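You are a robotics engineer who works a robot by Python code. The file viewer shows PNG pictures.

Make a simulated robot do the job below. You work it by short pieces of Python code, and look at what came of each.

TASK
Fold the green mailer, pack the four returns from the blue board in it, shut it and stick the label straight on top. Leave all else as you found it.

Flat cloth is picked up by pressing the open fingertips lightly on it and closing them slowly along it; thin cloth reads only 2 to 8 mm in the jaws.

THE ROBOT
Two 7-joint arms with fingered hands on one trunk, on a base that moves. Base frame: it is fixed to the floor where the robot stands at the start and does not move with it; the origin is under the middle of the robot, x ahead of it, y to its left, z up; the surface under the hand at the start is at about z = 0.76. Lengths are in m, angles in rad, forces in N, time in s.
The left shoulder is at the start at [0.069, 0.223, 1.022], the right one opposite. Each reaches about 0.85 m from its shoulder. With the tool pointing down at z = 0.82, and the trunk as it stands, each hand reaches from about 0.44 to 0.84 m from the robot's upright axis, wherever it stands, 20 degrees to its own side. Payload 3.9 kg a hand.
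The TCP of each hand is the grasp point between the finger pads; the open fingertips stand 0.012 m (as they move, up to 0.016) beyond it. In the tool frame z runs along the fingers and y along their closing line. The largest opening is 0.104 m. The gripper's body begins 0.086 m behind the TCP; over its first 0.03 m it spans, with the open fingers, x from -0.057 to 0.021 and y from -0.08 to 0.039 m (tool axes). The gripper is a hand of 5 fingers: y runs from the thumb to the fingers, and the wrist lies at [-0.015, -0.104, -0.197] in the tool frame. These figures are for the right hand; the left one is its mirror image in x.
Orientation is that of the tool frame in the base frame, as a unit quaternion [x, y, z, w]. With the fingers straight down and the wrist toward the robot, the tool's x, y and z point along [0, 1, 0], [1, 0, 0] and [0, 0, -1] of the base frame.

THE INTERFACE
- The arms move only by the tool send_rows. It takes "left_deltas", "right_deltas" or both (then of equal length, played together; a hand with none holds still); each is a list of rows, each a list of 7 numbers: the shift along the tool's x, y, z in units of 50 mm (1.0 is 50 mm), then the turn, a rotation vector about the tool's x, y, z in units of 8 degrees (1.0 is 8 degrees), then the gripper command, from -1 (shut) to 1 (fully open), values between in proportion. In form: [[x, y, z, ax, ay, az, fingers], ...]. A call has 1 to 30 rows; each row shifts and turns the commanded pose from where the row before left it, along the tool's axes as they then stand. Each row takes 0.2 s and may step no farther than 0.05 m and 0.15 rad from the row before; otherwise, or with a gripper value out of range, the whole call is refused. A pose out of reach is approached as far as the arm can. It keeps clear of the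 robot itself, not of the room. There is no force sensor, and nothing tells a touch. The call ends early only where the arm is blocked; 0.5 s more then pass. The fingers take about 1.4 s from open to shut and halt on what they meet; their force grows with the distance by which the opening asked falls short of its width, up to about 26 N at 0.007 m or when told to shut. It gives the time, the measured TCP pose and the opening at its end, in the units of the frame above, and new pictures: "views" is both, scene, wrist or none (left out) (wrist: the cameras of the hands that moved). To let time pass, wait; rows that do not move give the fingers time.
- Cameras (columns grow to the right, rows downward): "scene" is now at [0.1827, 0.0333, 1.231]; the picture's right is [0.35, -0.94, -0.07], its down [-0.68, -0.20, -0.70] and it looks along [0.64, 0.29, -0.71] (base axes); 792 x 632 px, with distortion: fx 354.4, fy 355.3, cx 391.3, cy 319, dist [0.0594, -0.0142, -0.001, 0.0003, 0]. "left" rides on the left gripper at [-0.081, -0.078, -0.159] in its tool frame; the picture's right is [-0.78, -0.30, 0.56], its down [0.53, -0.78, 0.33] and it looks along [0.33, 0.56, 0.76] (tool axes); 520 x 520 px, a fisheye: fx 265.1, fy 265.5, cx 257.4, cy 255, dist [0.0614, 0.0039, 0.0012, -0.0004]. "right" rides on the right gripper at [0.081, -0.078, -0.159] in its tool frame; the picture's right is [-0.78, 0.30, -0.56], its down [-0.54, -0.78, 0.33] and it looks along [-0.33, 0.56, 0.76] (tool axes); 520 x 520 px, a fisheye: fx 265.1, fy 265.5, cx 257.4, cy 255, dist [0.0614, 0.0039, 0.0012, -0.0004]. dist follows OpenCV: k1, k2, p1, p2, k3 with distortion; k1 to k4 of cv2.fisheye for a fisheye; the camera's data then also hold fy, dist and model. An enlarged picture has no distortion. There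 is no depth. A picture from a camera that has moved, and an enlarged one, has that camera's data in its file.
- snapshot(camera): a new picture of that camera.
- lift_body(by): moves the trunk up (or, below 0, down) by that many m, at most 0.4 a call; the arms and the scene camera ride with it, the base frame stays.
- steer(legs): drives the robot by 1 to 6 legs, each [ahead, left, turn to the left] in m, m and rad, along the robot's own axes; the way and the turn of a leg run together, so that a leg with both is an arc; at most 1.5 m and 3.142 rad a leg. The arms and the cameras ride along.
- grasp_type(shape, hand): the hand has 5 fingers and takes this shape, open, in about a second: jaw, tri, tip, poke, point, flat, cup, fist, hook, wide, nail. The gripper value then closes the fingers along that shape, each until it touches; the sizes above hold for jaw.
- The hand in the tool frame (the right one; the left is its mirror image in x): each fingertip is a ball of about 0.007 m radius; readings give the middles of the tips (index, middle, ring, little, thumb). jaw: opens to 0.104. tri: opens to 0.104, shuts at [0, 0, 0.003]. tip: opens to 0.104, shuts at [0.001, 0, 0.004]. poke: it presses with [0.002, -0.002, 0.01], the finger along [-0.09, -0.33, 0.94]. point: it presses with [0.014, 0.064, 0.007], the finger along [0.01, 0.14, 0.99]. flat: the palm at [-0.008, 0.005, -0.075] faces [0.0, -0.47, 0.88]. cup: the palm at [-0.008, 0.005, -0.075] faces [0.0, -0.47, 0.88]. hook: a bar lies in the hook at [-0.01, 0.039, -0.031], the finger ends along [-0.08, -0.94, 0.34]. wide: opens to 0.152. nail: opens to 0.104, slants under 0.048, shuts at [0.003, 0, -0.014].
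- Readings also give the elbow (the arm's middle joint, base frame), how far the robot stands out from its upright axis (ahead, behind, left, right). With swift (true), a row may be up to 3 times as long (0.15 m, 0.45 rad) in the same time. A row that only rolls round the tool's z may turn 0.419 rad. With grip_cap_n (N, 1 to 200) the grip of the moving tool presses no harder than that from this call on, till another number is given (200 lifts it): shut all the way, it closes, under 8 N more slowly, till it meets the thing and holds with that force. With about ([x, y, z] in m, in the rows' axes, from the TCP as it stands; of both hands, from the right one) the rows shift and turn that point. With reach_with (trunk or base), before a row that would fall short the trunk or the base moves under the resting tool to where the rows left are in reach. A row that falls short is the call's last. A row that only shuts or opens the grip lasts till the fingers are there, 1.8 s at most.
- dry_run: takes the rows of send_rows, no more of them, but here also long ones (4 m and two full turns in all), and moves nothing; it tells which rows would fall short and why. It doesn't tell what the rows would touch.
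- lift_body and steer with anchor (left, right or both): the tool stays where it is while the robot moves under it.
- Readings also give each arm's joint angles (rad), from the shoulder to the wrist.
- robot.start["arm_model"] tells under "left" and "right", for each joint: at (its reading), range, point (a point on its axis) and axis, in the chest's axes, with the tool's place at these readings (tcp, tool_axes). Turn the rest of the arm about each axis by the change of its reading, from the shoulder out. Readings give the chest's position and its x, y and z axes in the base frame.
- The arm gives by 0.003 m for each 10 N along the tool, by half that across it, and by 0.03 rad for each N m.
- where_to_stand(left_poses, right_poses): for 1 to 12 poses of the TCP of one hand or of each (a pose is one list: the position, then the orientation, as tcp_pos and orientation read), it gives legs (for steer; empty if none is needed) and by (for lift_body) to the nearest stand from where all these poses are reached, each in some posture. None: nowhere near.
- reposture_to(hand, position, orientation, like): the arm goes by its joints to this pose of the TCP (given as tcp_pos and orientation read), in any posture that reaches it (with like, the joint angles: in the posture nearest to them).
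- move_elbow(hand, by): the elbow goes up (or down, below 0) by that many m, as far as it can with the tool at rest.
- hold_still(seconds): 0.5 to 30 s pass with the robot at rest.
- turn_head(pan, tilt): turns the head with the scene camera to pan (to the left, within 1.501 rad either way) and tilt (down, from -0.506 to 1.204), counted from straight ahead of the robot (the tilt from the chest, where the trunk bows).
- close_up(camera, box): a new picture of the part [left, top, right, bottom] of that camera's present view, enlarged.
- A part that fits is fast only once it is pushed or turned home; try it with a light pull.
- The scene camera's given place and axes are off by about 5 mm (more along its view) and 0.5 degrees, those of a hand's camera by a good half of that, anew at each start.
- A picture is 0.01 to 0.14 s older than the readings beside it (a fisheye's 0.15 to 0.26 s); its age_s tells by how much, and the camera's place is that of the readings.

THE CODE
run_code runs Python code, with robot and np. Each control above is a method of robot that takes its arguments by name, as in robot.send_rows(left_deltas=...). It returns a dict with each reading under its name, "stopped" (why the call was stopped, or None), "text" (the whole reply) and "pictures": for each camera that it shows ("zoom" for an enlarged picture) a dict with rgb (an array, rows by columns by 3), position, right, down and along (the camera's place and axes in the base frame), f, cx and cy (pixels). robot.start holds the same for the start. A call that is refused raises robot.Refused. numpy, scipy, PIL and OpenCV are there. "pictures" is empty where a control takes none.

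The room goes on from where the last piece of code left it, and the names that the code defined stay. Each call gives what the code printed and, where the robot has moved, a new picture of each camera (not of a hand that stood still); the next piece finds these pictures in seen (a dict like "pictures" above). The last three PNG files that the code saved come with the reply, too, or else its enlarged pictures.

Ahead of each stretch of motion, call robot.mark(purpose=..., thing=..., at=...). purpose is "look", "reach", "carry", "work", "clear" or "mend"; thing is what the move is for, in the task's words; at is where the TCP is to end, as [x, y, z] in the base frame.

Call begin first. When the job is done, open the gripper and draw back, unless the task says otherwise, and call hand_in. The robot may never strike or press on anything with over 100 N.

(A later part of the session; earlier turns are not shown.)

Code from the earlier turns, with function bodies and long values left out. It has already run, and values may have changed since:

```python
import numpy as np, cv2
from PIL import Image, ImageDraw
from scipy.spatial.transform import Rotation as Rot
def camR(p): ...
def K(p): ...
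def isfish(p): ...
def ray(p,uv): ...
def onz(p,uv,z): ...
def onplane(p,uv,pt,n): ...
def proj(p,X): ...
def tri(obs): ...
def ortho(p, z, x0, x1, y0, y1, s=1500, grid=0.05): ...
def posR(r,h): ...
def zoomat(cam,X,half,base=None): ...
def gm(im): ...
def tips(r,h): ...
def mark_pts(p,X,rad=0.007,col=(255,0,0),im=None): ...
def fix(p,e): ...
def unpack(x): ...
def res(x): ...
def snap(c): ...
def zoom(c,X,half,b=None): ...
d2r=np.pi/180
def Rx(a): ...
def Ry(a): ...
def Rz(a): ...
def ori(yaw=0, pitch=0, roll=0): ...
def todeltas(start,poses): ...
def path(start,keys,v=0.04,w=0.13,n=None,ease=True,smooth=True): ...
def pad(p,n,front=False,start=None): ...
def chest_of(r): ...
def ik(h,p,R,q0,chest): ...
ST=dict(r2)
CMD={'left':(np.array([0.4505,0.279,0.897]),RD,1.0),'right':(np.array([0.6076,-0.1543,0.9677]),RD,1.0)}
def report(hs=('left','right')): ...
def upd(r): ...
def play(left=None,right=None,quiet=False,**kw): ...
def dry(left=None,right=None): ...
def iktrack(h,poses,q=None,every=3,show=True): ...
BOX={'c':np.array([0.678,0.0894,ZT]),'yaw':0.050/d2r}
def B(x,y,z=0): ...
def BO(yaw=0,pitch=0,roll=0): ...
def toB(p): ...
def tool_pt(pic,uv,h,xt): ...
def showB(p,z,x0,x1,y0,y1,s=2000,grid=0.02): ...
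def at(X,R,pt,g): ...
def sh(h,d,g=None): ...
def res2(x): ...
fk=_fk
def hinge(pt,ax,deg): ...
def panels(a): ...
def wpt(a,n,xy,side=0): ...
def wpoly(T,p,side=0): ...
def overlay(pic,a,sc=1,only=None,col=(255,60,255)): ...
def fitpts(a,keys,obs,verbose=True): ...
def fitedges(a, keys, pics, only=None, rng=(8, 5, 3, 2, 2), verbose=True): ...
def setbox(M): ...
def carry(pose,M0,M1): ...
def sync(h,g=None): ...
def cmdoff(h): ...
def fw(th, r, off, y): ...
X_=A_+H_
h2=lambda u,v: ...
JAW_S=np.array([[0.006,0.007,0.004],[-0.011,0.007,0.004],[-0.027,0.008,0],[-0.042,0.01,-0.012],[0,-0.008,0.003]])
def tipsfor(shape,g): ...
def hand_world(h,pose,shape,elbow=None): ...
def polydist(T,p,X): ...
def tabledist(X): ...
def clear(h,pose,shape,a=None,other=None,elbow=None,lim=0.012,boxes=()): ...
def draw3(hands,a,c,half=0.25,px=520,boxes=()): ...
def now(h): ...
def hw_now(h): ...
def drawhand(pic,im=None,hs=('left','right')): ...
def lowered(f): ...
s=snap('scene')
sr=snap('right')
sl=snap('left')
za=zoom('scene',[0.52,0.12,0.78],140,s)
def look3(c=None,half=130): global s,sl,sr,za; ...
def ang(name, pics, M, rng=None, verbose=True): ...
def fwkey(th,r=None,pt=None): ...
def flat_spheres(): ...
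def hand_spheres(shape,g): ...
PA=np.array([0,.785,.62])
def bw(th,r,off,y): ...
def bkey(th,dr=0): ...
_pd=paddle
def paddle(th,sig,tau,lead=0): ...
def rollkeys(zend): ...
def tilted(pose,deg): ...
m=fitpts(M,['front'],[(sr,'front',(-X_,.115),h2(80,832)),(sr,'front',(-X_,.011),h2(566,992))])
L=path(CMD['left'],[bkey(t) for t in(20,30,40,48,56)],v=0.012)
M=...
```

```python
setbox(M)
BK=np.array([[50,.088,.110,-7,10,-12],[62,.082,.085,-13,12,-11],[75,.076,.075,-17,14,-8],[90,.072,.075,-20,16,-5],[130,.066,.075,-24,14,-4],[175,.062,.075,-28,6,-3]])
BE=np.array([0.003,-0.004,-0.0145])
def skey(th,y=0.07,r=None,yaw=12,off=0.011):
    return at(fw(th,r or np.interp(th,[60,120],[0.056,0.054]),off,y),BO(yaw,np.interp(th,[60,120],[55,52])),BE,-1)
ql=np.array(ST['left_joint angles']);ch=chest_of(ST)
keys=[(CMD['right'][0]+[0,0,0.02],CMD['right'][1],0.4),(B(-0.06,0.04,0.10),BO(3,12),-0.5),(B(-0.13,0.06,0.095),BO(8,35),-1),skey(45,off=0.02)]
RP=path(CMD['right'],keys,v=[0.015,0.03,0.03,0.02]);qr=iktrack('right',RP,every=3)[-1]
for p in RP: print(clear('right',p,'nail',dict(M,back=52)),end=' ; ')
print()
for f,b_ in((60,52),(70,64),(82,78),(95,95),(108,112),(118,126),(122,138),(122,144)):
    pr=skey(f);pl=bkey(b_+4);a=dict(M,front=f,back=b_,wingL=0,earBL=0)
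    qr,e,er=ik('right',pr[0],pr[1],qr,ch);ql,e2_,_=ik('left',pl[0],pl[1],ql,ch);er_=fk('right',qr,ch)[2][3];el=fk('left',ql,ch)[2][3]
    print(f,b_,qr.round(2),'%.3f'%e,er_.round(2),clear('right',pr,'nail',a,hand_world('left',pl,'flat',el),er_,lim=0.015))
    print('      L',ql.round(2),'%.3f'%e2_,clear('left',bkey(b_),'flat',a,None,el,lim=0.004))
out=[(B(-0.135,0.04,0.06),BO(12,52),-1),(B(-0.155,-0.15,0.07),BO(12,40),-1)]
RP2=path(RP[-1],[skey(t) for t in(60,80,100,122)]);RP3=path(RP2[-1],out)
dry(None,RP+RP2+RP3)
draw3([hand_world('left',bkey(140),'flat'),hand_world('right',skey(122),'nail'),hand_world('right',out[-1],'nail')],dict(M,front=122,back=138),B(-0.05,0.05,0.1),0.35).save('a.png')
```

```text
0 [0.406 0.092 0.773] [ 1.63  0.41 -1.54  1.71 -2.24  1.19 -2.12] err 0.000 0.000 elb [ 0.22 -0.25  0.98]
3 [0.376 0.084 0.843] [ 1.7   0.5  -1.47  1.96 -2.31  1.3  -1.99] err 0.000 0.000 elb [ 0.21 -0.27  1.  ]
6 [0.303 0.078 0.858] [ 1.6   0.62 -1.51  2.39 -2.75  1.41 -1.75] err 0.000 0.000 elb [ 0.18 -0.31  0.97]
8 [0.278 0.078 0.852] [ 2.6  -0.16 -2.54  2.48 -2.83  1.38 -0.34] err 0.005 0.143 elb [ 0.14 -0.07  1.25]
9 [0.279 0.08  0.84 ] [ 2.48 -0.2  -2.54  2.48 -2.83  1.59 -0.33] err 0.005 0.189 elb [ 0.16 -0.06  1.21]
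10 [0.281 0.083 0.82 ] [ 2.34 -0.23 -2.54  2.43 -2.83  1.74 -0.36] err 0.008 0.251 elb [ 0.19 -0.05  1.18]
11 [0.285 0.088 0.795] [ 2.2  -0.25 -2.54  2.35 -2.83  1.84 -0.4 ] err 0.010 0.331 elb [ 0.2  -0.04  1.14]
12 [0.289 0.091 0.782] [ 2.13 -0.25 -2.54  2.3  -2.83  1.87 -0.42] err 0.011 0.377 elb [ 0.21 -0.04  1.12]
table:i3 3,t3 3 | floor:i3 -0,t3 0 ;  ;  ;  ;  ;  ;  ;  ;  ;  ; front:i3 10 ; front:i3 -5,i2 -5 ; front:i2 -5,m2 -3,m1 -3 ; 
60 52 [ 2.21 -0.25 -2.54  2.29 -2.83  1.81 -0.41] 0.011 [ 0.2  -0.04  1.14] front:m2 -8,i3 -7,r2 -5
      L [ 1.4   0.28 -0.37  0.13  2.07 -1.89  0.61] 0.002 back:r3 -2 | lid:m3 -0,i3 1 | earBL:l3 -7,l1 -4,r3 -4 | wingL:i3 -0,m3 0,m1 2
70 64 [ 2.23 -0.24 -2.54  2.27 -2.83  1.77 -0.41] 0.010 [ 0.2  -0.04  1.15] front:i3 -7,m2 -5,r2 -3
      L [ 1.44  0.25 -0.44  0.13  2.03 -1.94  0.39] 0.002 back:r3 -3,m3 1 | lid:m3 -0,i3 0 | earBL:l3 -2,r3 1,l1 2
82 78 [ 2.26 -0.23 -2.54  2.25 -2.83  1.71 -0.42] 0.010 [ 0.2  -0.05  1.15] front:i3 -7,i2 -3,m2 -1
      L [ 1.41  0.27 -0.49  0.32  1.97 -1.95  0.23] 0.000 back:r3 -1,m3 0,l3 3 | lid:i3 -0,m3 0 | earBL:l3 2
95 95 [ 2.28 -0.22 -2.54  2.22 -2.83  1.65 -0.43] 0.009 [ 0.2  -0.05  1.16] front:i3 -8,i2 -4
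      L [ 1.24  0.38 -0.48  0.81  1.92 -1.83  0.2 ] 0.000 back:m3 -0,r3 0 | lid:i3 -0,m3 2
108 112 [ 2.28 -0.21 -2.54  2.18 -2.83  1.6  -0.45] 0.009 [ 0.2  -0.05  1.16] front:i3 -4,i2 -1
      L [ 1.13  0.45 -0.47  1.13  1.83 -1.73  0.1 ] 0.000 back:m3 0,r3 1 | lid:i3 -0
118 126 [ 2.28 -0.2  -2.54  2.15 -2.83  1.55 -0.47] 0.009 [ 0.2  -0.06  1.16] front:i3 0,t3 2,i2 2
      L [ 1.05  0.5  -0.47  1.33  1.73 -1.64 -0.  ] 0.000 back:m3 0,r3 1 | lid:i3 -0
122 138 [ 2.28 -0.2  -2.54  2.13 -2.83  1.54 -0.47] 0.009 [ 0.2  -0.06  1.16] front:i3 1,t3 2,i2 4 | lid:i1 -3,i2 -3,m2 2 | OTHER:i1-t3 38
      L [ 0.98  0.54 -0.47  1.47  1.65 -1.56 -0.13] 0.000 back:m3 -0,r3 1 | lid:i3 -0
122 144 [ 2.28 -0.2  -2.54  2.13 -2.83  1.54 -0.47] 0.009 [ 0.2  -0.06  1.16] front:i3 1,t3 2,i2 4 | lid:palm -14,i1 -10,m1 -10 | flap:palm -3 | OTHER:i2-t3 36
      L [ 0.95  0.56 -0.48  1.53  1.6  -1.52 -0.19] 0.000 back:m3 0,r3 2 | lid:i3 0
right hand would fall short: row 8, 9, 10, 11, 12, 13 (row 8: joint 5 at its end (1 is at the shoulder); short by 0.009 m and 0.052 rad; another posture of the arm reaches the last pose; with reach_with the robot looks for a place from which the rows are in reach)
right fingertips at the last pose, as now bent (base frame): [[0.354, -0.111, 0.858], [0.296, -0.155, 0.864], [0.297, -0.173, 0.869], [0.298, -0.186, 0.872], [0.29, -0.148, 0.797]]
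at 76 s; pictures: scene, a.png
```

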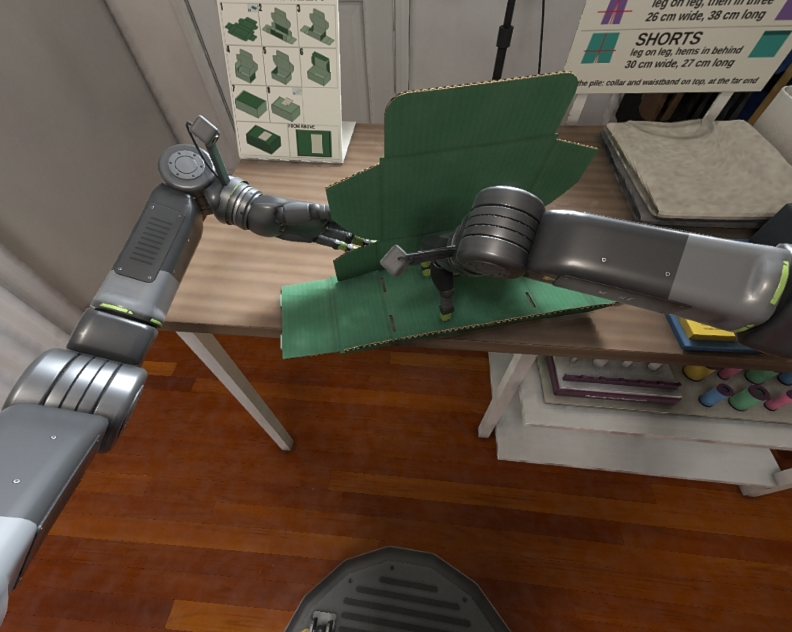

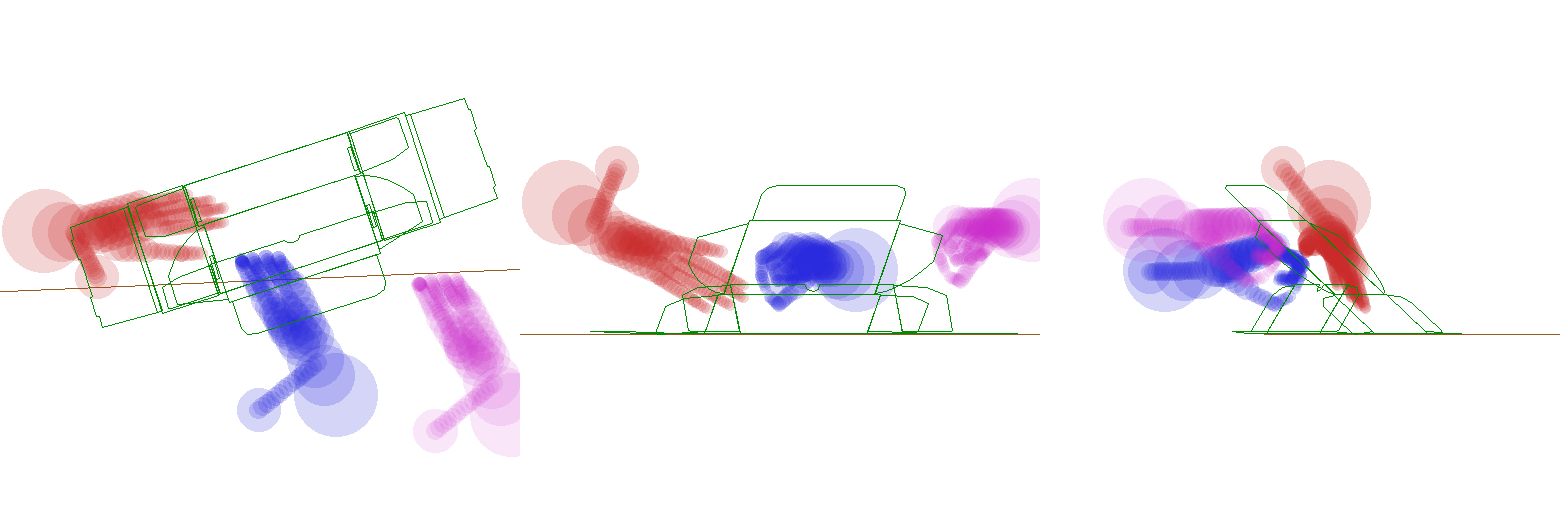

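```python
BK=np.array([[44,.080,.101,-3,9,-12],[60,.077,.100,-10,12,-11],[75,.075,.099,-14,14,-8],[90,.073,.099,-16,16,-5],[130,.066,.098,-26,14,-5],[182,.062,.098,-40,6,-8]])
L=path(CMD['left'],[bkey(t) for t in(90,75,60,47)],v=0.016)
Rr=[CMD['right']]*(len(L)-1)+path(CMD['right'],[(CMD['right'][0]+[0,0,0.025],CMD['right'][1],0.55),(B(-0.045,0.01,0.12),BO(8,6),0.55),(B(-0.10,-0.02,0.17),BO(18,15),0.55)],v=[0.02,0.035,0.035])
dry(L,Rr)
for p in Rr[len(L)-1:]: print(clear('right',p,'nail',dict(M,back=50)),end=' ; ')
robot.mark(purpose='clear',thing='floor of the green mailer',at=list(Rr[-1][0]))
play(L,Rr)
look3(B(0.05,0.05,0.08),170)
M=fitedges(dict(M,back=48,wingL=3,earBL=6,lid=0),['x','y','yaw','back','lid','wingL','earBL','earBR'],[za,sr],only=['slot','lid','flap','wing','earB','in','out'],rng=(20,12,8,4,2));overlay(za,M,1.3).save('a.png');overlay(sr,M,2).save('b.png')
setbox(M);print(clear('left',now('left'),'flat',M))
```

```text
every row is in reach
left fingertips at the last pose, as now bent (base frame): [[0.537, 0.212, 0.826], [0.521, 0.199, 0.811], [0.502, 0.207, 0.798], [0.477, 0.228, 0.792], [0.55, 0.257, 0.852]]
right fingertips at the last pose, as now bent (base frame): [[0.369, 0.038, 0.939], [0.324, -0.006, 0.975], [0.329, -0.022, 0.982], [0.334, -0.034, 0.988], [0.295, -0.016, 0.915]]
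table:i3 4,t3 5 | floor:i3 1,t3 2 ;  ;  ;  ;  ;  ;  ;  ; left pos [0.4743 0.2579 0.8881] err mm [-1.4 -1.2  0. ] rot err deg [-0.3 -0.6 -0.2] w 0.0958 flat q [1.241, 0.318, -0.281, 0.415, 2.101, -1.77, 0.846] elbow [0.1873, 0.4094, 0.878]
right pos [0.3322 0.0094 0.9309] err mm [ 0.3 -1.3  0.9] rot err deg [-0.   0.  -0.1] w 0.0824 nail q [1.792, 0.89, -1.316, 2.224, -2.026, 1.1, -2.328] elbow [0.1293, -0.3774, 1.0307]
{'x': 0.4176, 'y': 0.0598, 'yaw': 20.326, 'back': 47.0747, 'lid': -4.2428, 'wingL': -0.0038, 'earBL': 14.4636, 'earBR': 20.8787} n 532 med mm 0.86
table:wrist 3 | back:r3 -1 | lid:i3 1,m3 3,r3 6 | earBL:r3 0,l3 1,r1 5 | wingL:t3 -3,t2 -3,i3 1
at 81 s; pictures: scene, right, left, a.png, b.png
```

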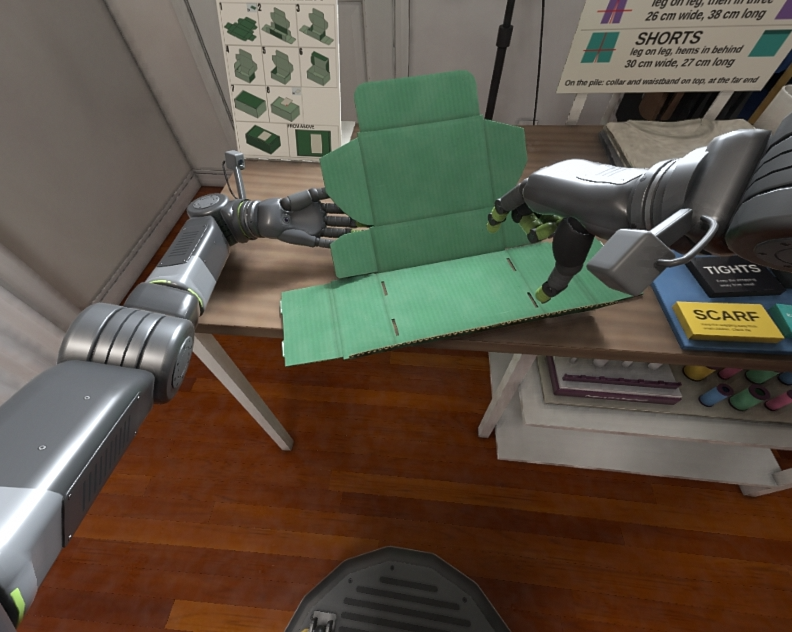

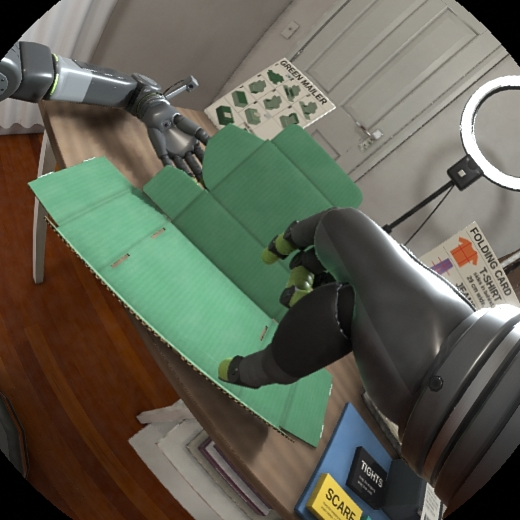

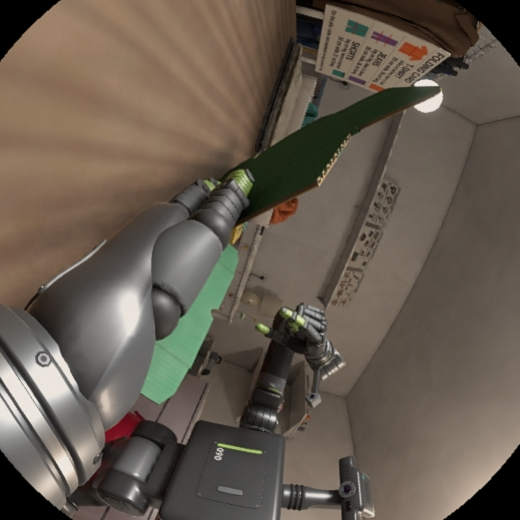

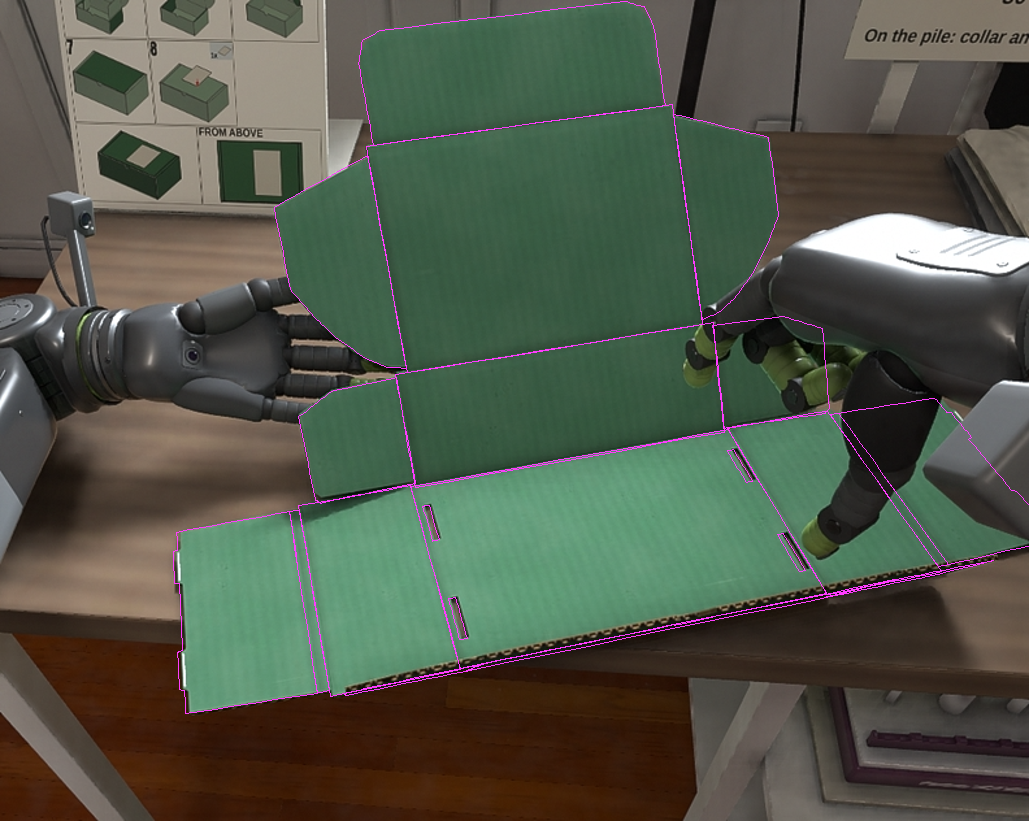

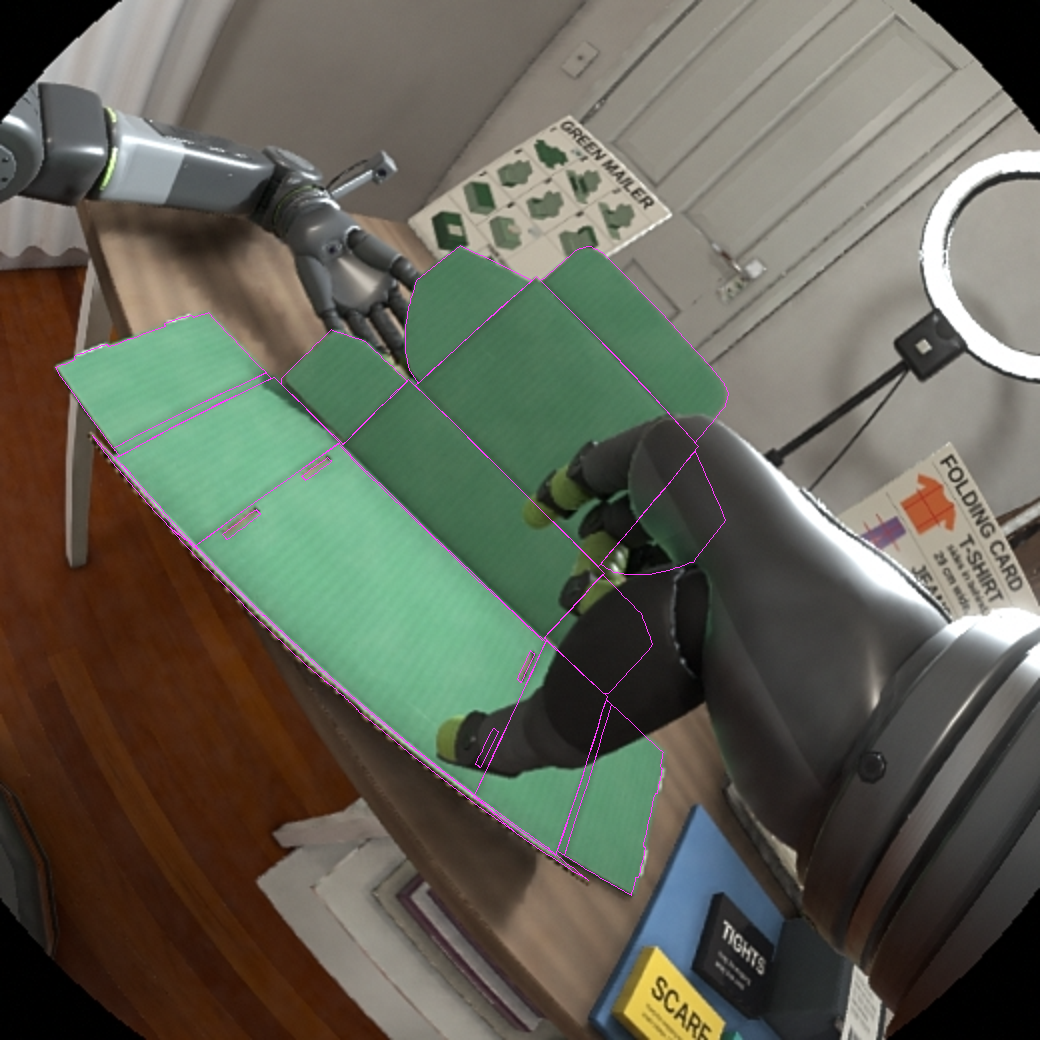

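```python
import inspect
setbox(M)
look3(half=200)
Image.fromarray(s['rgb']).resize((1584,1264),Image.BICUBIC).save('a.png')
overlay(za,M,1).save('b.png')
Image.fromarray(np.hstack([cv2.resize(sl['rgb'],None,fx=1.6,fy=1.6),cv2.resize(sr['rgb'],None,fx=1.6,fy=1.6)])).save('c.png')
print(ST['text'])
print(robot.start['arm_model']['right']['range'],robot.start['arm_model']['left']['range'])
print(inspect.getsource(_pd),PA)
```

```text
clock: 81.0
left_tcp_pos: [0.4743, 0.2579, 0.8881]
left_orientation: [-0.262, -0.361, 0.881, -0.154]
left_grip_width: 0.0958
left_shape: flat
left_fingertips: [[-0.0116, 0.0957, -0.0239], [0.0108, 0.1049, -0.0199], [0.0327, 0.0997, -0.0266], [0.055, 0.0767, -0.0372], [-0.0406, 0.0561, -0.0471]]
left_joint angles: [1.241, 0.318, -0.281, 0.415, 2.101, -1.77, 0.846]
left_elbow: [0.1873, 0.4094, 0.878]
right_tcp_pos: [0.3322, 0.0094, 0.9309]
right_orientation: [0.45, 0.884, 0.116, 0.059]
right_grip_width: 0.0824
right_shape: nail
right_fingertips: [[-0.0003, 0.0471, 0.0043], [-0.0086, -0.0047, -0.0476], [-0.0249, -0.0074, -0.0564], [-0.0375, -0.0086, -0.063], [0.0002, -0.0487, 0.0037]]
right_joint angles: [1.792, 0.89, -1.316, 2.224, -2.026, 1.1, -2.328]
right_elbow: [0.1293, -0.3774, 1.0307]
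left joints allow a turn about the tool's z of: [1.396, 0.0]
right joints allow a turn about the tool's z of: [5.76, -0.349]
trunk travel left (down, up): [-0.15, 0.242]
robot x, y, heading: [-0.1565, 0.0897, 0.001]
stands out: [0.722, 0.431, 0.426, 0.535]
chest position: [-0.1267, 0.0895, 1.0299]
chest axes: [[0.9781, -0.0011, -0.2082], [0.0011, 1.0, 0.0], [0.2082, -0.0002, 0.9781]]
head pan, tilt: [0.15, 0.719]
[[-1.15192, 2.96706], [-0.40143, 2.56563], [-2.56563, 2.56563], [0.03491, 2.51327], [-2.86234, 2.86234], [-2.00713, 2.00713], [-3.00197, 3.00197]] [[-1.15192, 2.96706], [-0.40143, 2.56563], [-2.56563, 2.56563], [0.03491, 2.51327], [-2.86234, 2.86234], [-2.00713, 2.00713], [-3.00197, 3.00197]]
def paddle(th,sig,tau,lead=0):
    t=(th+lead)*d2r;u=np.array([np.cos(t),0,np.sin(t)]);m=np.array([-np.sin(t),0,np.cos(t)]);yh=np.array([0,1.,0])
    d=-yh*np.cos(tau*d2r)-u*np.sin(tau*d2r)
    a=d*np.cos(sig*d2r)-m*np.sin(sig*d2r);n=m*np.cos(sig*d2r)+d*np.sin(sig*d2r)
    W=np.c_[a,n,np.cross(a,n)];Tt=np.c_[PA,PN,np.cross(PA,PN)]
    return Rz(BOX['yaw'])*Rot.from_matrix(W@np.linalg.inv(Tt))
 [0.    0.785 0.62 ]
at 81 s; pictures: a.png, b.png, c.png
```

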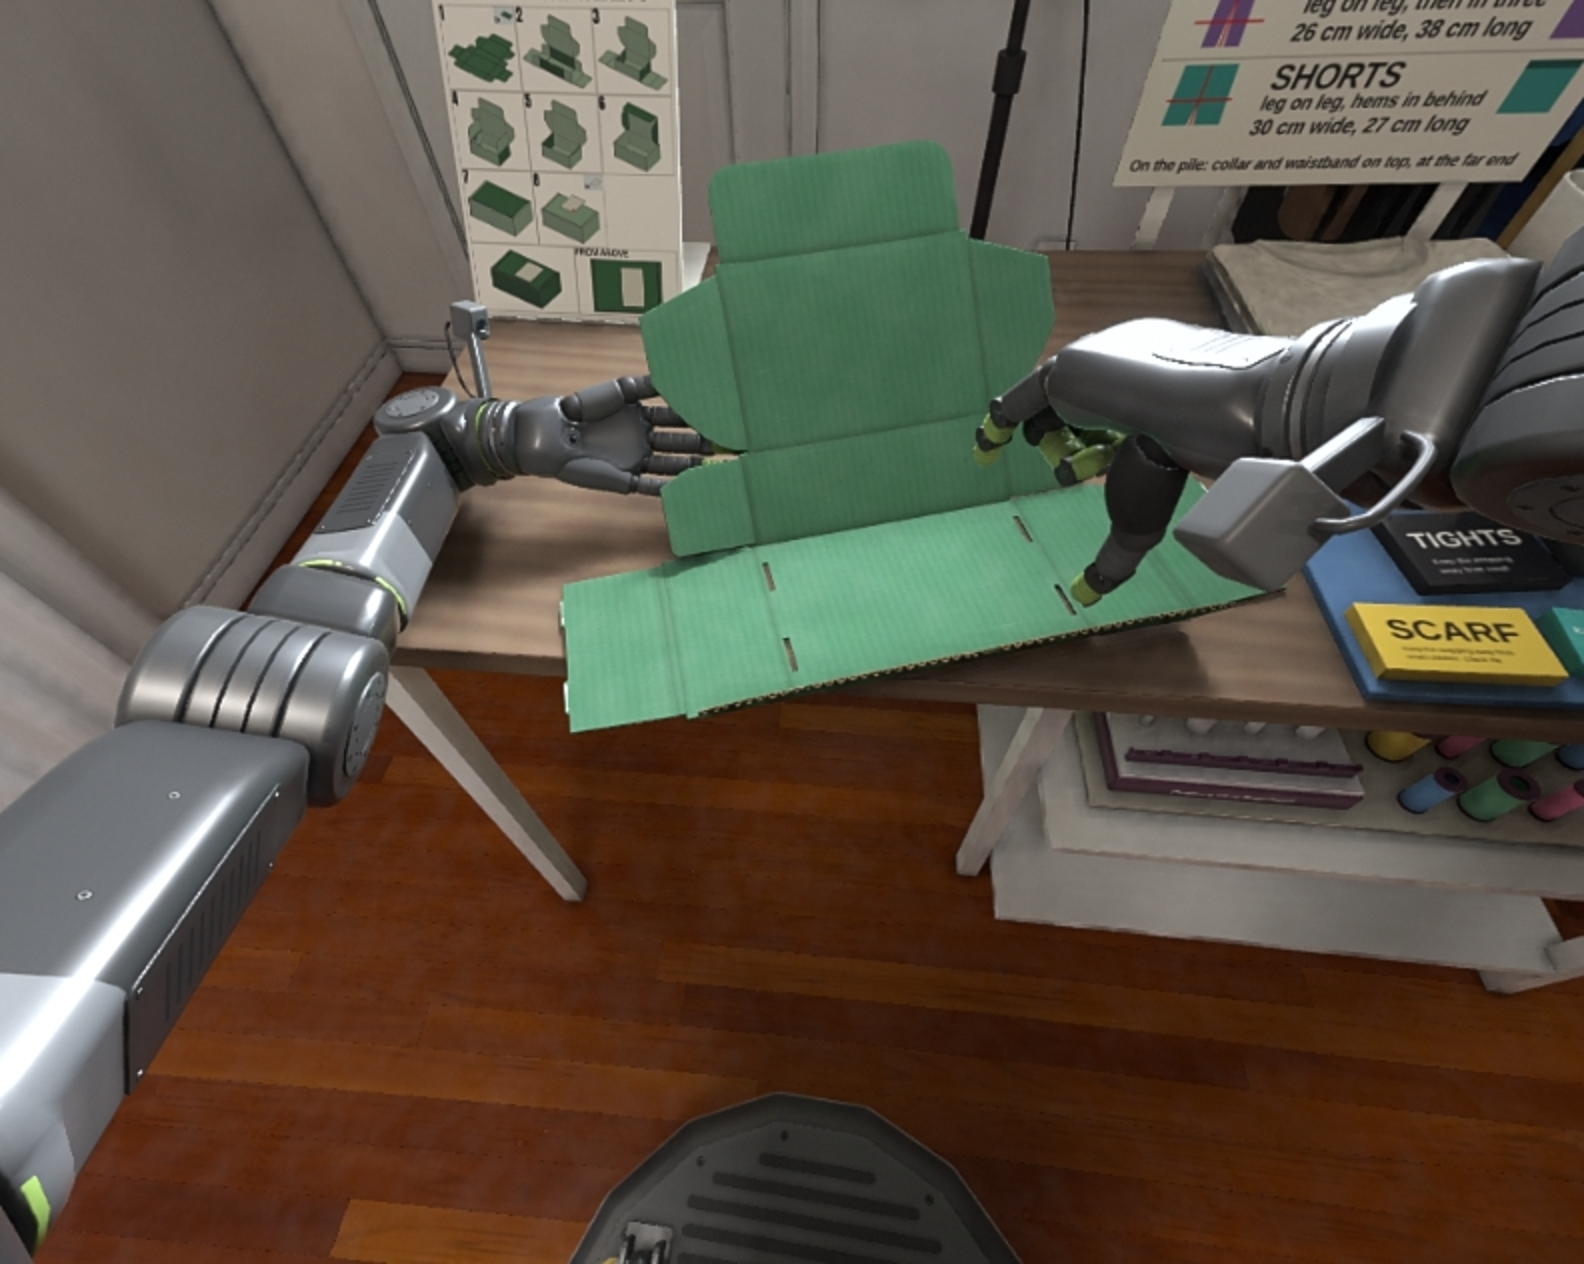

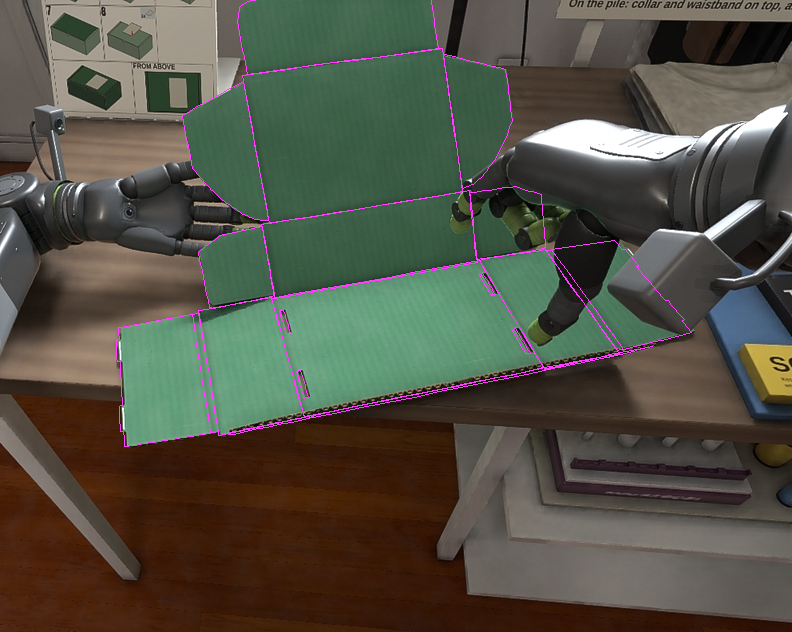

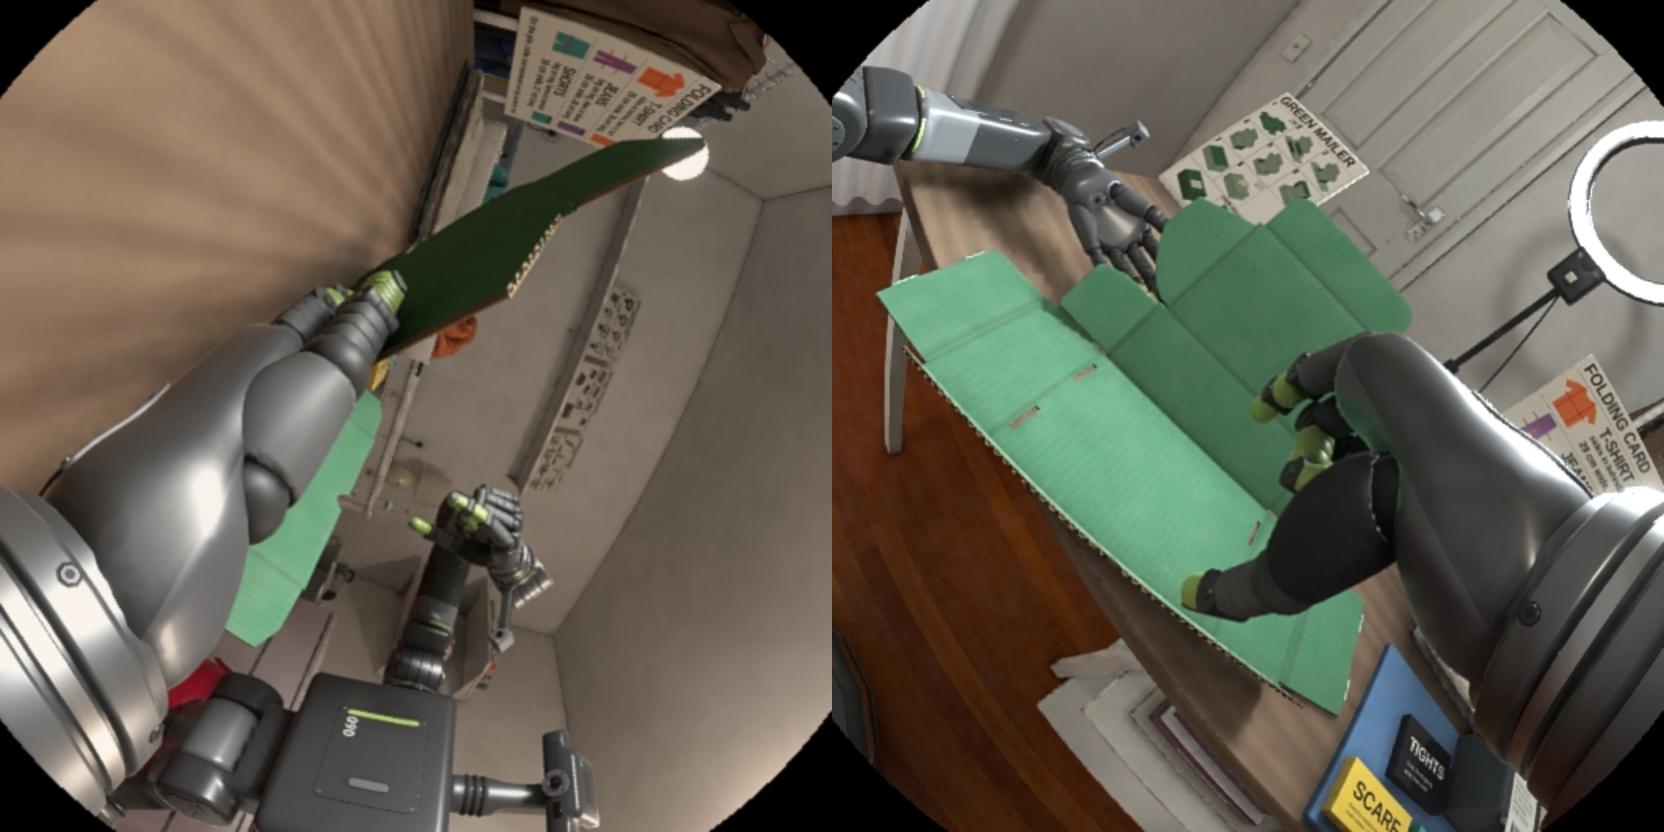

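```python
M['earBR']=0
def beak(th,r,y,R,extra=0):
    t=th*d2r;n=R.inv().apply(Rz(BOX['yaw']).apply([np.sin(t),0,np.cos(t)]))
    c=np.array([0,0,0.0035]);off=((JAW_S-c)@n).max()+0.0085-extra
    return at(fw(th,r,off,y),R,c,-1)
def rk(th,extra=0,y=0.094,yaw=10):
    return beak(th,np.interp(th,[58,110,175],[0.060,0.055,0.052]),y,BO(yaw,np.interp(th,[60,110,175],[56,50,40])),extra)
SQ=[(60,50),(78,74),(95,96),(120,120),(145,134),(160,139),(176,143)]
ch=chest_of(ST);qr=np.array([1.5,0.5,-1.6,2.2,0,-1.5,1.5]);ql=np.array(ST['left_joint angles'])
for f_,b_ in SQ:
    pr=rk(f_);pl=bkey(b_)
    qr,e,er=ik('right',pr[0],pr[1],qr,ch);ql,e2,er2=ik('left',pl[0],pl[1],ql,ch)
    a=dict(M,front=f_,back=b_-np.interp(b_,[50,100],[0,8]),lid=0)
    HL=hand_world('left',pl,'flat',fk('left',ql,ch)[2][3])
    print(f_,b_,pr[0],qr.round(2),'%.3f'%e,'|',clear('right',pr,'jaw',a,other=HL,elbow=fk('right',qr,ch)[2][3]))
    print('      L',ql.round(2),'%.3f'%e2,clear('left',pl,'flat',dict(a,back=b_),elbow=fk('left',ql,ch)[2][3]))
for b_ in (155,170,182):
    pl=bkey(b_);ql,e2,er2=ik('left',pl[0],pl[1],ql,ch)
    print(b_,'L',ql.round(2),'%.3f'%e2,clear('left',pl,'flat',dict(M,front=85,back=min(b_,174),lid=-np.interp(b_,[153,174],[0,35])),elbow=fk('left',ql,ch)[2][3]))
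a=dict(M,front=172,back=135,lid=0)
draw3([hand_world('left',bkey(143),'flat'),hand_world('right',rk(172),'jaw')],a,B(-0.05,0.1,0.1),0.3).save('a.png')
```

```text
60 50 [0.2679 0.104  0.8062] [ 1.29  0.63 -1.93  2.34 -0.83 -1.33  1.73] 0.000 | front:m2 -4,m3 -4,r3 -4 | earFL:i3 9,i2 9
      L [ 1.14  0.35 -0.26  0.61  2.11 -1.71  0.89] 0.000 table:wrist 7 | back:r3 -5,m3 0 | lid:i3 -1,m3 0 | earBL:r3 -4,l3 -1 | wingL:i3 -1,t3 -0,t2 0
78 74 [0.2842 0.11   0.8169] [ 1.35  0.61 -1.89  2.34 -0.7  -1.3   1.71] 0.000 | front:m3 -0,r3 -0,m2 0 | earFL:i3 10,i2 11
      L [ 1.19  0.37 -0.32  0.68  2.02 -1.84  0.54] 0.000 back:r3 -2,m3 0 | lid:i3 -1,m3 0 | earBL:r3 -2,m3 4 | wingL:i3 0,m3 2,i1 5
95 96 [0.3018 0.1166 0.8212] [ 1.4   0.59 -1.85  2.3  -0.59 -1.26  1.7 ] 0.000 | front:r3 -0,m3 0,i3 3 | earFL:i3 10
      L [ 1.09  0.44 -0.34  1.03  1.91 -1.79  0.35] 0.000 back:r3 -0,m3 0 | lid:i3 -1,m3 2 | earBL:r3 -0,m3 5 | wingL:i3 -0,m3 4,i1 6
120 120 [0.3268 0.1259 0.817 ] [ 1.44  0.56 -1.82  2.23 -0.46 -1.2   1.7 ] 0.000 | front:m3 0,r3 1,i3 3 | earFL:i3 10
      L [ 1.02  0.5  -0.37  1.29  1.78 -1.73  0.14] 0.000 back:m3 -0,r3 1 | lid:i3 0,m3 5 | earBL:r3 1,m3 6 | wingL:i3 1
145 134 [0.3471 0.1334 0.8023] [ 1.47  0.53 -1.81  2.15 -0.36 -1.14  1.69] 0.000 | front:t3 -1,m3 1,i3 2 | earFL:i3 10
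      L [ 0.98  0.53 -0.39  1.44  1.68 -1.69  0.02] 0.000 back:m3 -0,r3 1 | lid:i3 1,m3 7 | earBL:r3 2,m3 7 | wingL:i3 2
160 139 [0.3541 0.136  0.7925] [ 1.48  0.52 -1.81  2.11 -0.31 -1.11  1.69] 0.000 | front:t3 -1,m3 4,i3 5 | earFL:i3 12 | OTHER:i2-i3 30
      L [ 0.97  0.55 -0.4   1.48  1.64 -1.67 -0.02] 0.000 back:m3 0,r3 2 | lid:i3 1,m3 7 | earBL:r3 2,m3 7 | wingL:i3 2
176 143 [0.3591 0.1379 0.7806] [ 1.49  0.5  -1.81  2.07 -0.26 -1.09  1.68] 0.000 | table:t3 5 | floor:t3 2 | front:t3 -1 | lid:palm 8 | OTHER:i2-i3 21
      L [ 0.96  0.55 -0.4   1.52  1.61 -1.66 -0.05] 0.000 back:m3 0,r3 2 | lid:i3 2,m3 7 | earBL:r3 2,m3 8 | wingL:i3 2
155 L [ 0.93  0.58 -0.43  1.63  1.51 -1.61 -0.13] 0.000 back:m3 -0,r3 2 | lid:i3 2 | earBL:r3 3,m3 8 | wingL:i3 2
170 L [ 0.89  0.62 -0.48  1.78  1.36 -1.54 -0.21] 0.000 floor:r3 10,m3 11 | back:m3 -0,r3 2 | lid:i3 -2 | earBL:r3 4,m3 9 | wingL:i3 -2,t3 -2 | outL:r3 11
182 L [ 0.86  0.65 -0.53  1.89  1.2  -1.48 -0.25] 0.000 table:m3 1,i3 4,r3 4 | floor:m3 -2,i3 1,r3 1 | back:m3 -7,r3 -3 | lid:i3 -5 | earBL:r3 -1,m3 3 | wingL:t3 -10,t2 -10,i3 -7 | outL:r3 4,i3 7,m3 9
at 81 s; pictures: a.png
```

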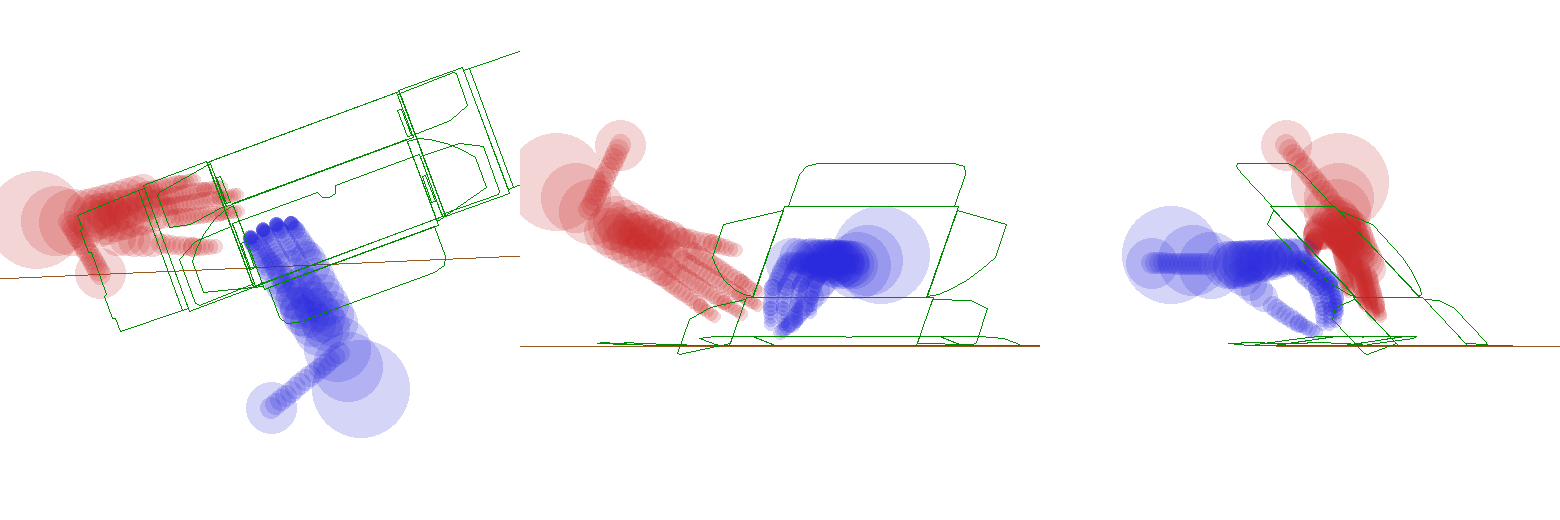

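```python
def rk(th,extra=0,y=0.094,yaw=10):
    return beak(th,np.interp(th,[58,110,175],[0.063,0.058,0.054]),y,BO(yaw,np.interp(th,[60,110,175],[59,50,40])),extra)
q0=np.array(ST['right_joint angles']);HL=hw_now('left')
def swing(h,q0,q1,shape,g,a,other,n=13,lim=0.06):
    for t in np.linspace(0,1,n):
        q=q0+(q1-q0)*t;p,R,J=fk(h,q,chest_of(ST));pose=(p,Rot.from_matrix(R),g)
        print('%.2f'%t,p.round(3),'z',R[:,2].round(2),clear(h,pose,shape,a,other=other,elbow=J[3],lim=lim))
for tgt in [(B(-0.17,0.07,0.12),BO(10,55)),(B(-0.17,0.085,0.07),BO(10,59))]:
    q1,e,er=ik('right',tgt[0],tgt[1],np.array([1.4,0.63,-1.85,2.34,-0.6,-1.33,1.73]),ch);print(tgt[0],q1.round(2),e,er)
    swing('right',q0,q1,'nail',0.55,M,HL)
```

```text
[0.2339 0.0664 0.88  ] [ 1.51  0.71 -2.18  2.48 -1.07 -1.47  1.89] 0.012837553523157155 0.2276363667008526
0.00 [0.328 0.009 0.932] z [ 0.21  0.15 -0.97] 
0.08 [0.287 0.066 0.92 ] z [-0.05  0.47 -0.88] 
0.17 [0.246 0.111 0.925] z [-0.28  0.71 -0.64] 
0.25 [0.212 0.142 0.941] z [-0.42  0.86 -0.28] 
0.33 [0.192 0.159 0.962] z [-0.41  0.91  0.12] 
0.42 [0.187 0.164 0.981] z [-0.23  0.86  0.45] 
0.50 [0.193 0.162 0.991] z [0.07 0.76 0.64] 
0.58 [0.206 0.153 0.988] z [0.4  0.65 0.65] 
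0.67 [0.22  0.142 0.974] z [0.68 0.54 0.5 ] 
0.75 [0.232 0.128 0.952] z [0.85 0.47 0.25] 
0.83 [0.239 0.112 0.925] z [ 0.9   0.44 -0.02] 
0.92 [0.242 0.093 0.897] z [ 0.85  0.46 -0.24] front:t3 42 | earFL:t3 59
1.00 [0.242 0.07  0.871] z [ 0.78  0.5  -0.38] front:t3 52
[0.2287 0.0804 0.83  ] [ 1.27  0.69 -2.01  2.48 -0.97 -1.41  1.7 ] 0.00030320182095528695 0.004768581766044819
0.00 [0.328 0.009 0.932] z [ 0.21  0.15 -0.97] 
0.08 [0.285 0.067 0.917] z [-0.06  0.47 -0.88] 
0.17 [0.242 0.112 0.92 ] z [-0.3   0.71 -0.64] 
0.25 [0.207 0.143 0.937] z [-0.44  0.86 -0.27] 
0.33 [0.187 0.16  0.959] z [-0.42  0.9   0.14] 
0.42 [0.183 0.166 0.978] z [-0.23  0.85  0.47] 
0.50 [0.191 0.164 0.987] z [0.08 0.74 0.66] 
0.58 [0.206 0.156 0.983] z [0.42 0.62 0.66] 
0.67 [0.221 0.145 0.965] z [0.71 0.51 0.49] 
0.75 [0.233 0.132 0.937] z [0.88 0.43 0.22] 
0.83 [0.238 0.117 0.902] z [ 0.92  0.39 -0.09] front:t3 45 | earFL:t3 56
0.92 [0.236 0.101 0.866] z [ 0.85  0.4  -0.34] front:t3 42 | earFL:t3 54
1.00 [0.229 0.081 0.83 ] z [ 0.74  0.43 -0.51] front:i3 42 | earFL:i3 50
at 81 s; pictures: none, as the robot has not moved
```

```python
PRE=(B(-0.162,0.088,0.062),BO(10,57))
q1,e,er=ik('right',PRE[0],PRE[1],np.array([1.4,0.63,-1.85,2.34,-0.6,-1.33,1.73]),ch);print(PRE[0],q1.round(2),e,er)
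swing('right',q0,q1,'jaw',1.0,M,HL,n=17)
p_=path((*PRE,1.0),[(B(-0.155,0.091,0.052),BO(10,58),-0.6),rk(50)],n=7)
for x in p_: print(toB(x[0]).round(3),round(x[2],2),clear('right',x,'jaw',M,lim=0.02))
```

```text
[0.2351 0.086  0.822 ] [ 1.28  0.67 -1.99  2.47 -0.9  -1.4   1.69] 1.932523849070192e-06 5.4265462793615384e-05
0.00 [0.328 0.009 0.932] z [ 0.21  0.15 -0.97] 
0.06 [0.296 0.054 0.92 ] z [ 0.01  0.39 -0.92] 
0.12 [0.262 0.092 0.918] z [-0.19  0.6  -0.78] 
0.19 [0.232 0.122 0.925] z [-0.36  0.76 -0.55] front:l3 59
0.25 [0.207 0.144 0.939] z [-0.45  0.86 -0.26] front:l3 52,l2 57 | earFL:l3 53
0.31 [0.192 0.159 0.956] z [-0.44  0.9   0.05] 
0.38 [0.185 0.166 0.972] z [-0.34  0.88  0.33] 
0.44 [0.187 0.168 0.984] z [-0.15  0.83  0.54] 
0.50 [0.195 0.166 0.99 ] z [0.09 0.74 0.66] 
0.56 [0.207 0.161 0.987] z [0.35 0.65 0.67] 
0.62 [0.22  0.154 0.976] z [0.59 0.56 0.58] 
0.69 [0.232 0.145 0.958] z [0.78 0.48 0.41] 
0.75 [0.24  0.136 0.935] z [0.89 0.42 0.19] 
0.81 [0.245 0.125 0.908] z [ 0.92  0.39 -0.04] front:t3 42 | earFL:t3 59
0.88 [0.245 0.114 0.879] z [ 0.89  0.38 -0.26] front:t3 28 | earFL:t3 48
0.94 [0.242 0.101 0.85 ] z [ 0.81  0.4  -0.43] front:t3 55
1.00 [0.235 0.086 0.822] z [ 0.72  0.42 -0.54] front:m3 34,i3 36,r3 37 | earFL:i3 41
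[-0.162  0.088  0.062] 0.83 
[-0.161  0.088  0.061] 0.5 
[-0.16   0.089  0.059] 0.17 
[-0.158  0.09   0.057] -0.17 front:m3 17,r3 19
[-0.156  0.091  0.053] -0.5 front:m3 17,r3 17
[-0.145  0.092  0.046] -0.83 front:r3 14,m3 14,m2 15
[-0.134  0.093  0.04 ] -1.0 front:m2 8,m3 8,r3 8 | earFL:i3 17,i2 17
at 81 s; pictures: none, as the robot has not moved
```

```python
robot.mark(purpose='reach',thing='front wall of the green mailer',at=[float(v) for v in rk(50)[0]])
upd(robot.grasp_type(shape='jaw',hand='right'))
r=upd(robot.reposture_to(hand='right',position=[float(v) for v in PRE[0]],orientation=[float(v) for v in PRE[1].as_quat()],like=[float(v) for v in q1]))
CMD['right']=(PRE[0],PRE[1],1.0)
report();print(ST['chest position'],ST['clock']);print(cmdoff('right'),cmdoff('left'))
look3(half=200)
M2=fitedges(M,['x','y','yaw','back','lid','front'],[za,sr,s],only=['in','out','lid','flap','wing','front','earF'])
Image.fromarray(np.hstack([np.array(overlay(za,M2,1)),np.array(overlay(sr,M2,632/520))[:632]])).save('a.png')
```

```text
left pos [0.4739 0.2579 0.888 ] err mm [-1.8 -1.2 -0.1] rot err deg [ 0.1 -0.6 -0.1] w 0.0958 flat q [1.244, 0.326, -0.332, 0.415, 2.143, -1.759, 0.841] elbow [0.1873, 0.4155, 0.8808]
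right pos [0.2345 0.0866 0.8216] err mm [-0.6  0.6 -0.4] rot err deg [0.1 0.2 0. ] w 0.098 jaw q [1.215, 0.7, -1.925, 2.473, -0.915, -1.358, 1.651] elbow [0.1271, -0.3286, 0.8777]
[-0.1271, 0.0903, 1.0307] 87.2
[-0.0004 -0.0002 -0.0002] [-0.0008 -0.0007  0.0003]
{'x': 0.4192, 'y': 0.0566, 'yaw': 22.7659, 'back': 44.7526, 'lid': -5.3569, 'front': 60.6785} n 826 med mm 1.35
at 87 s; pictures: scene, right, a.png
```

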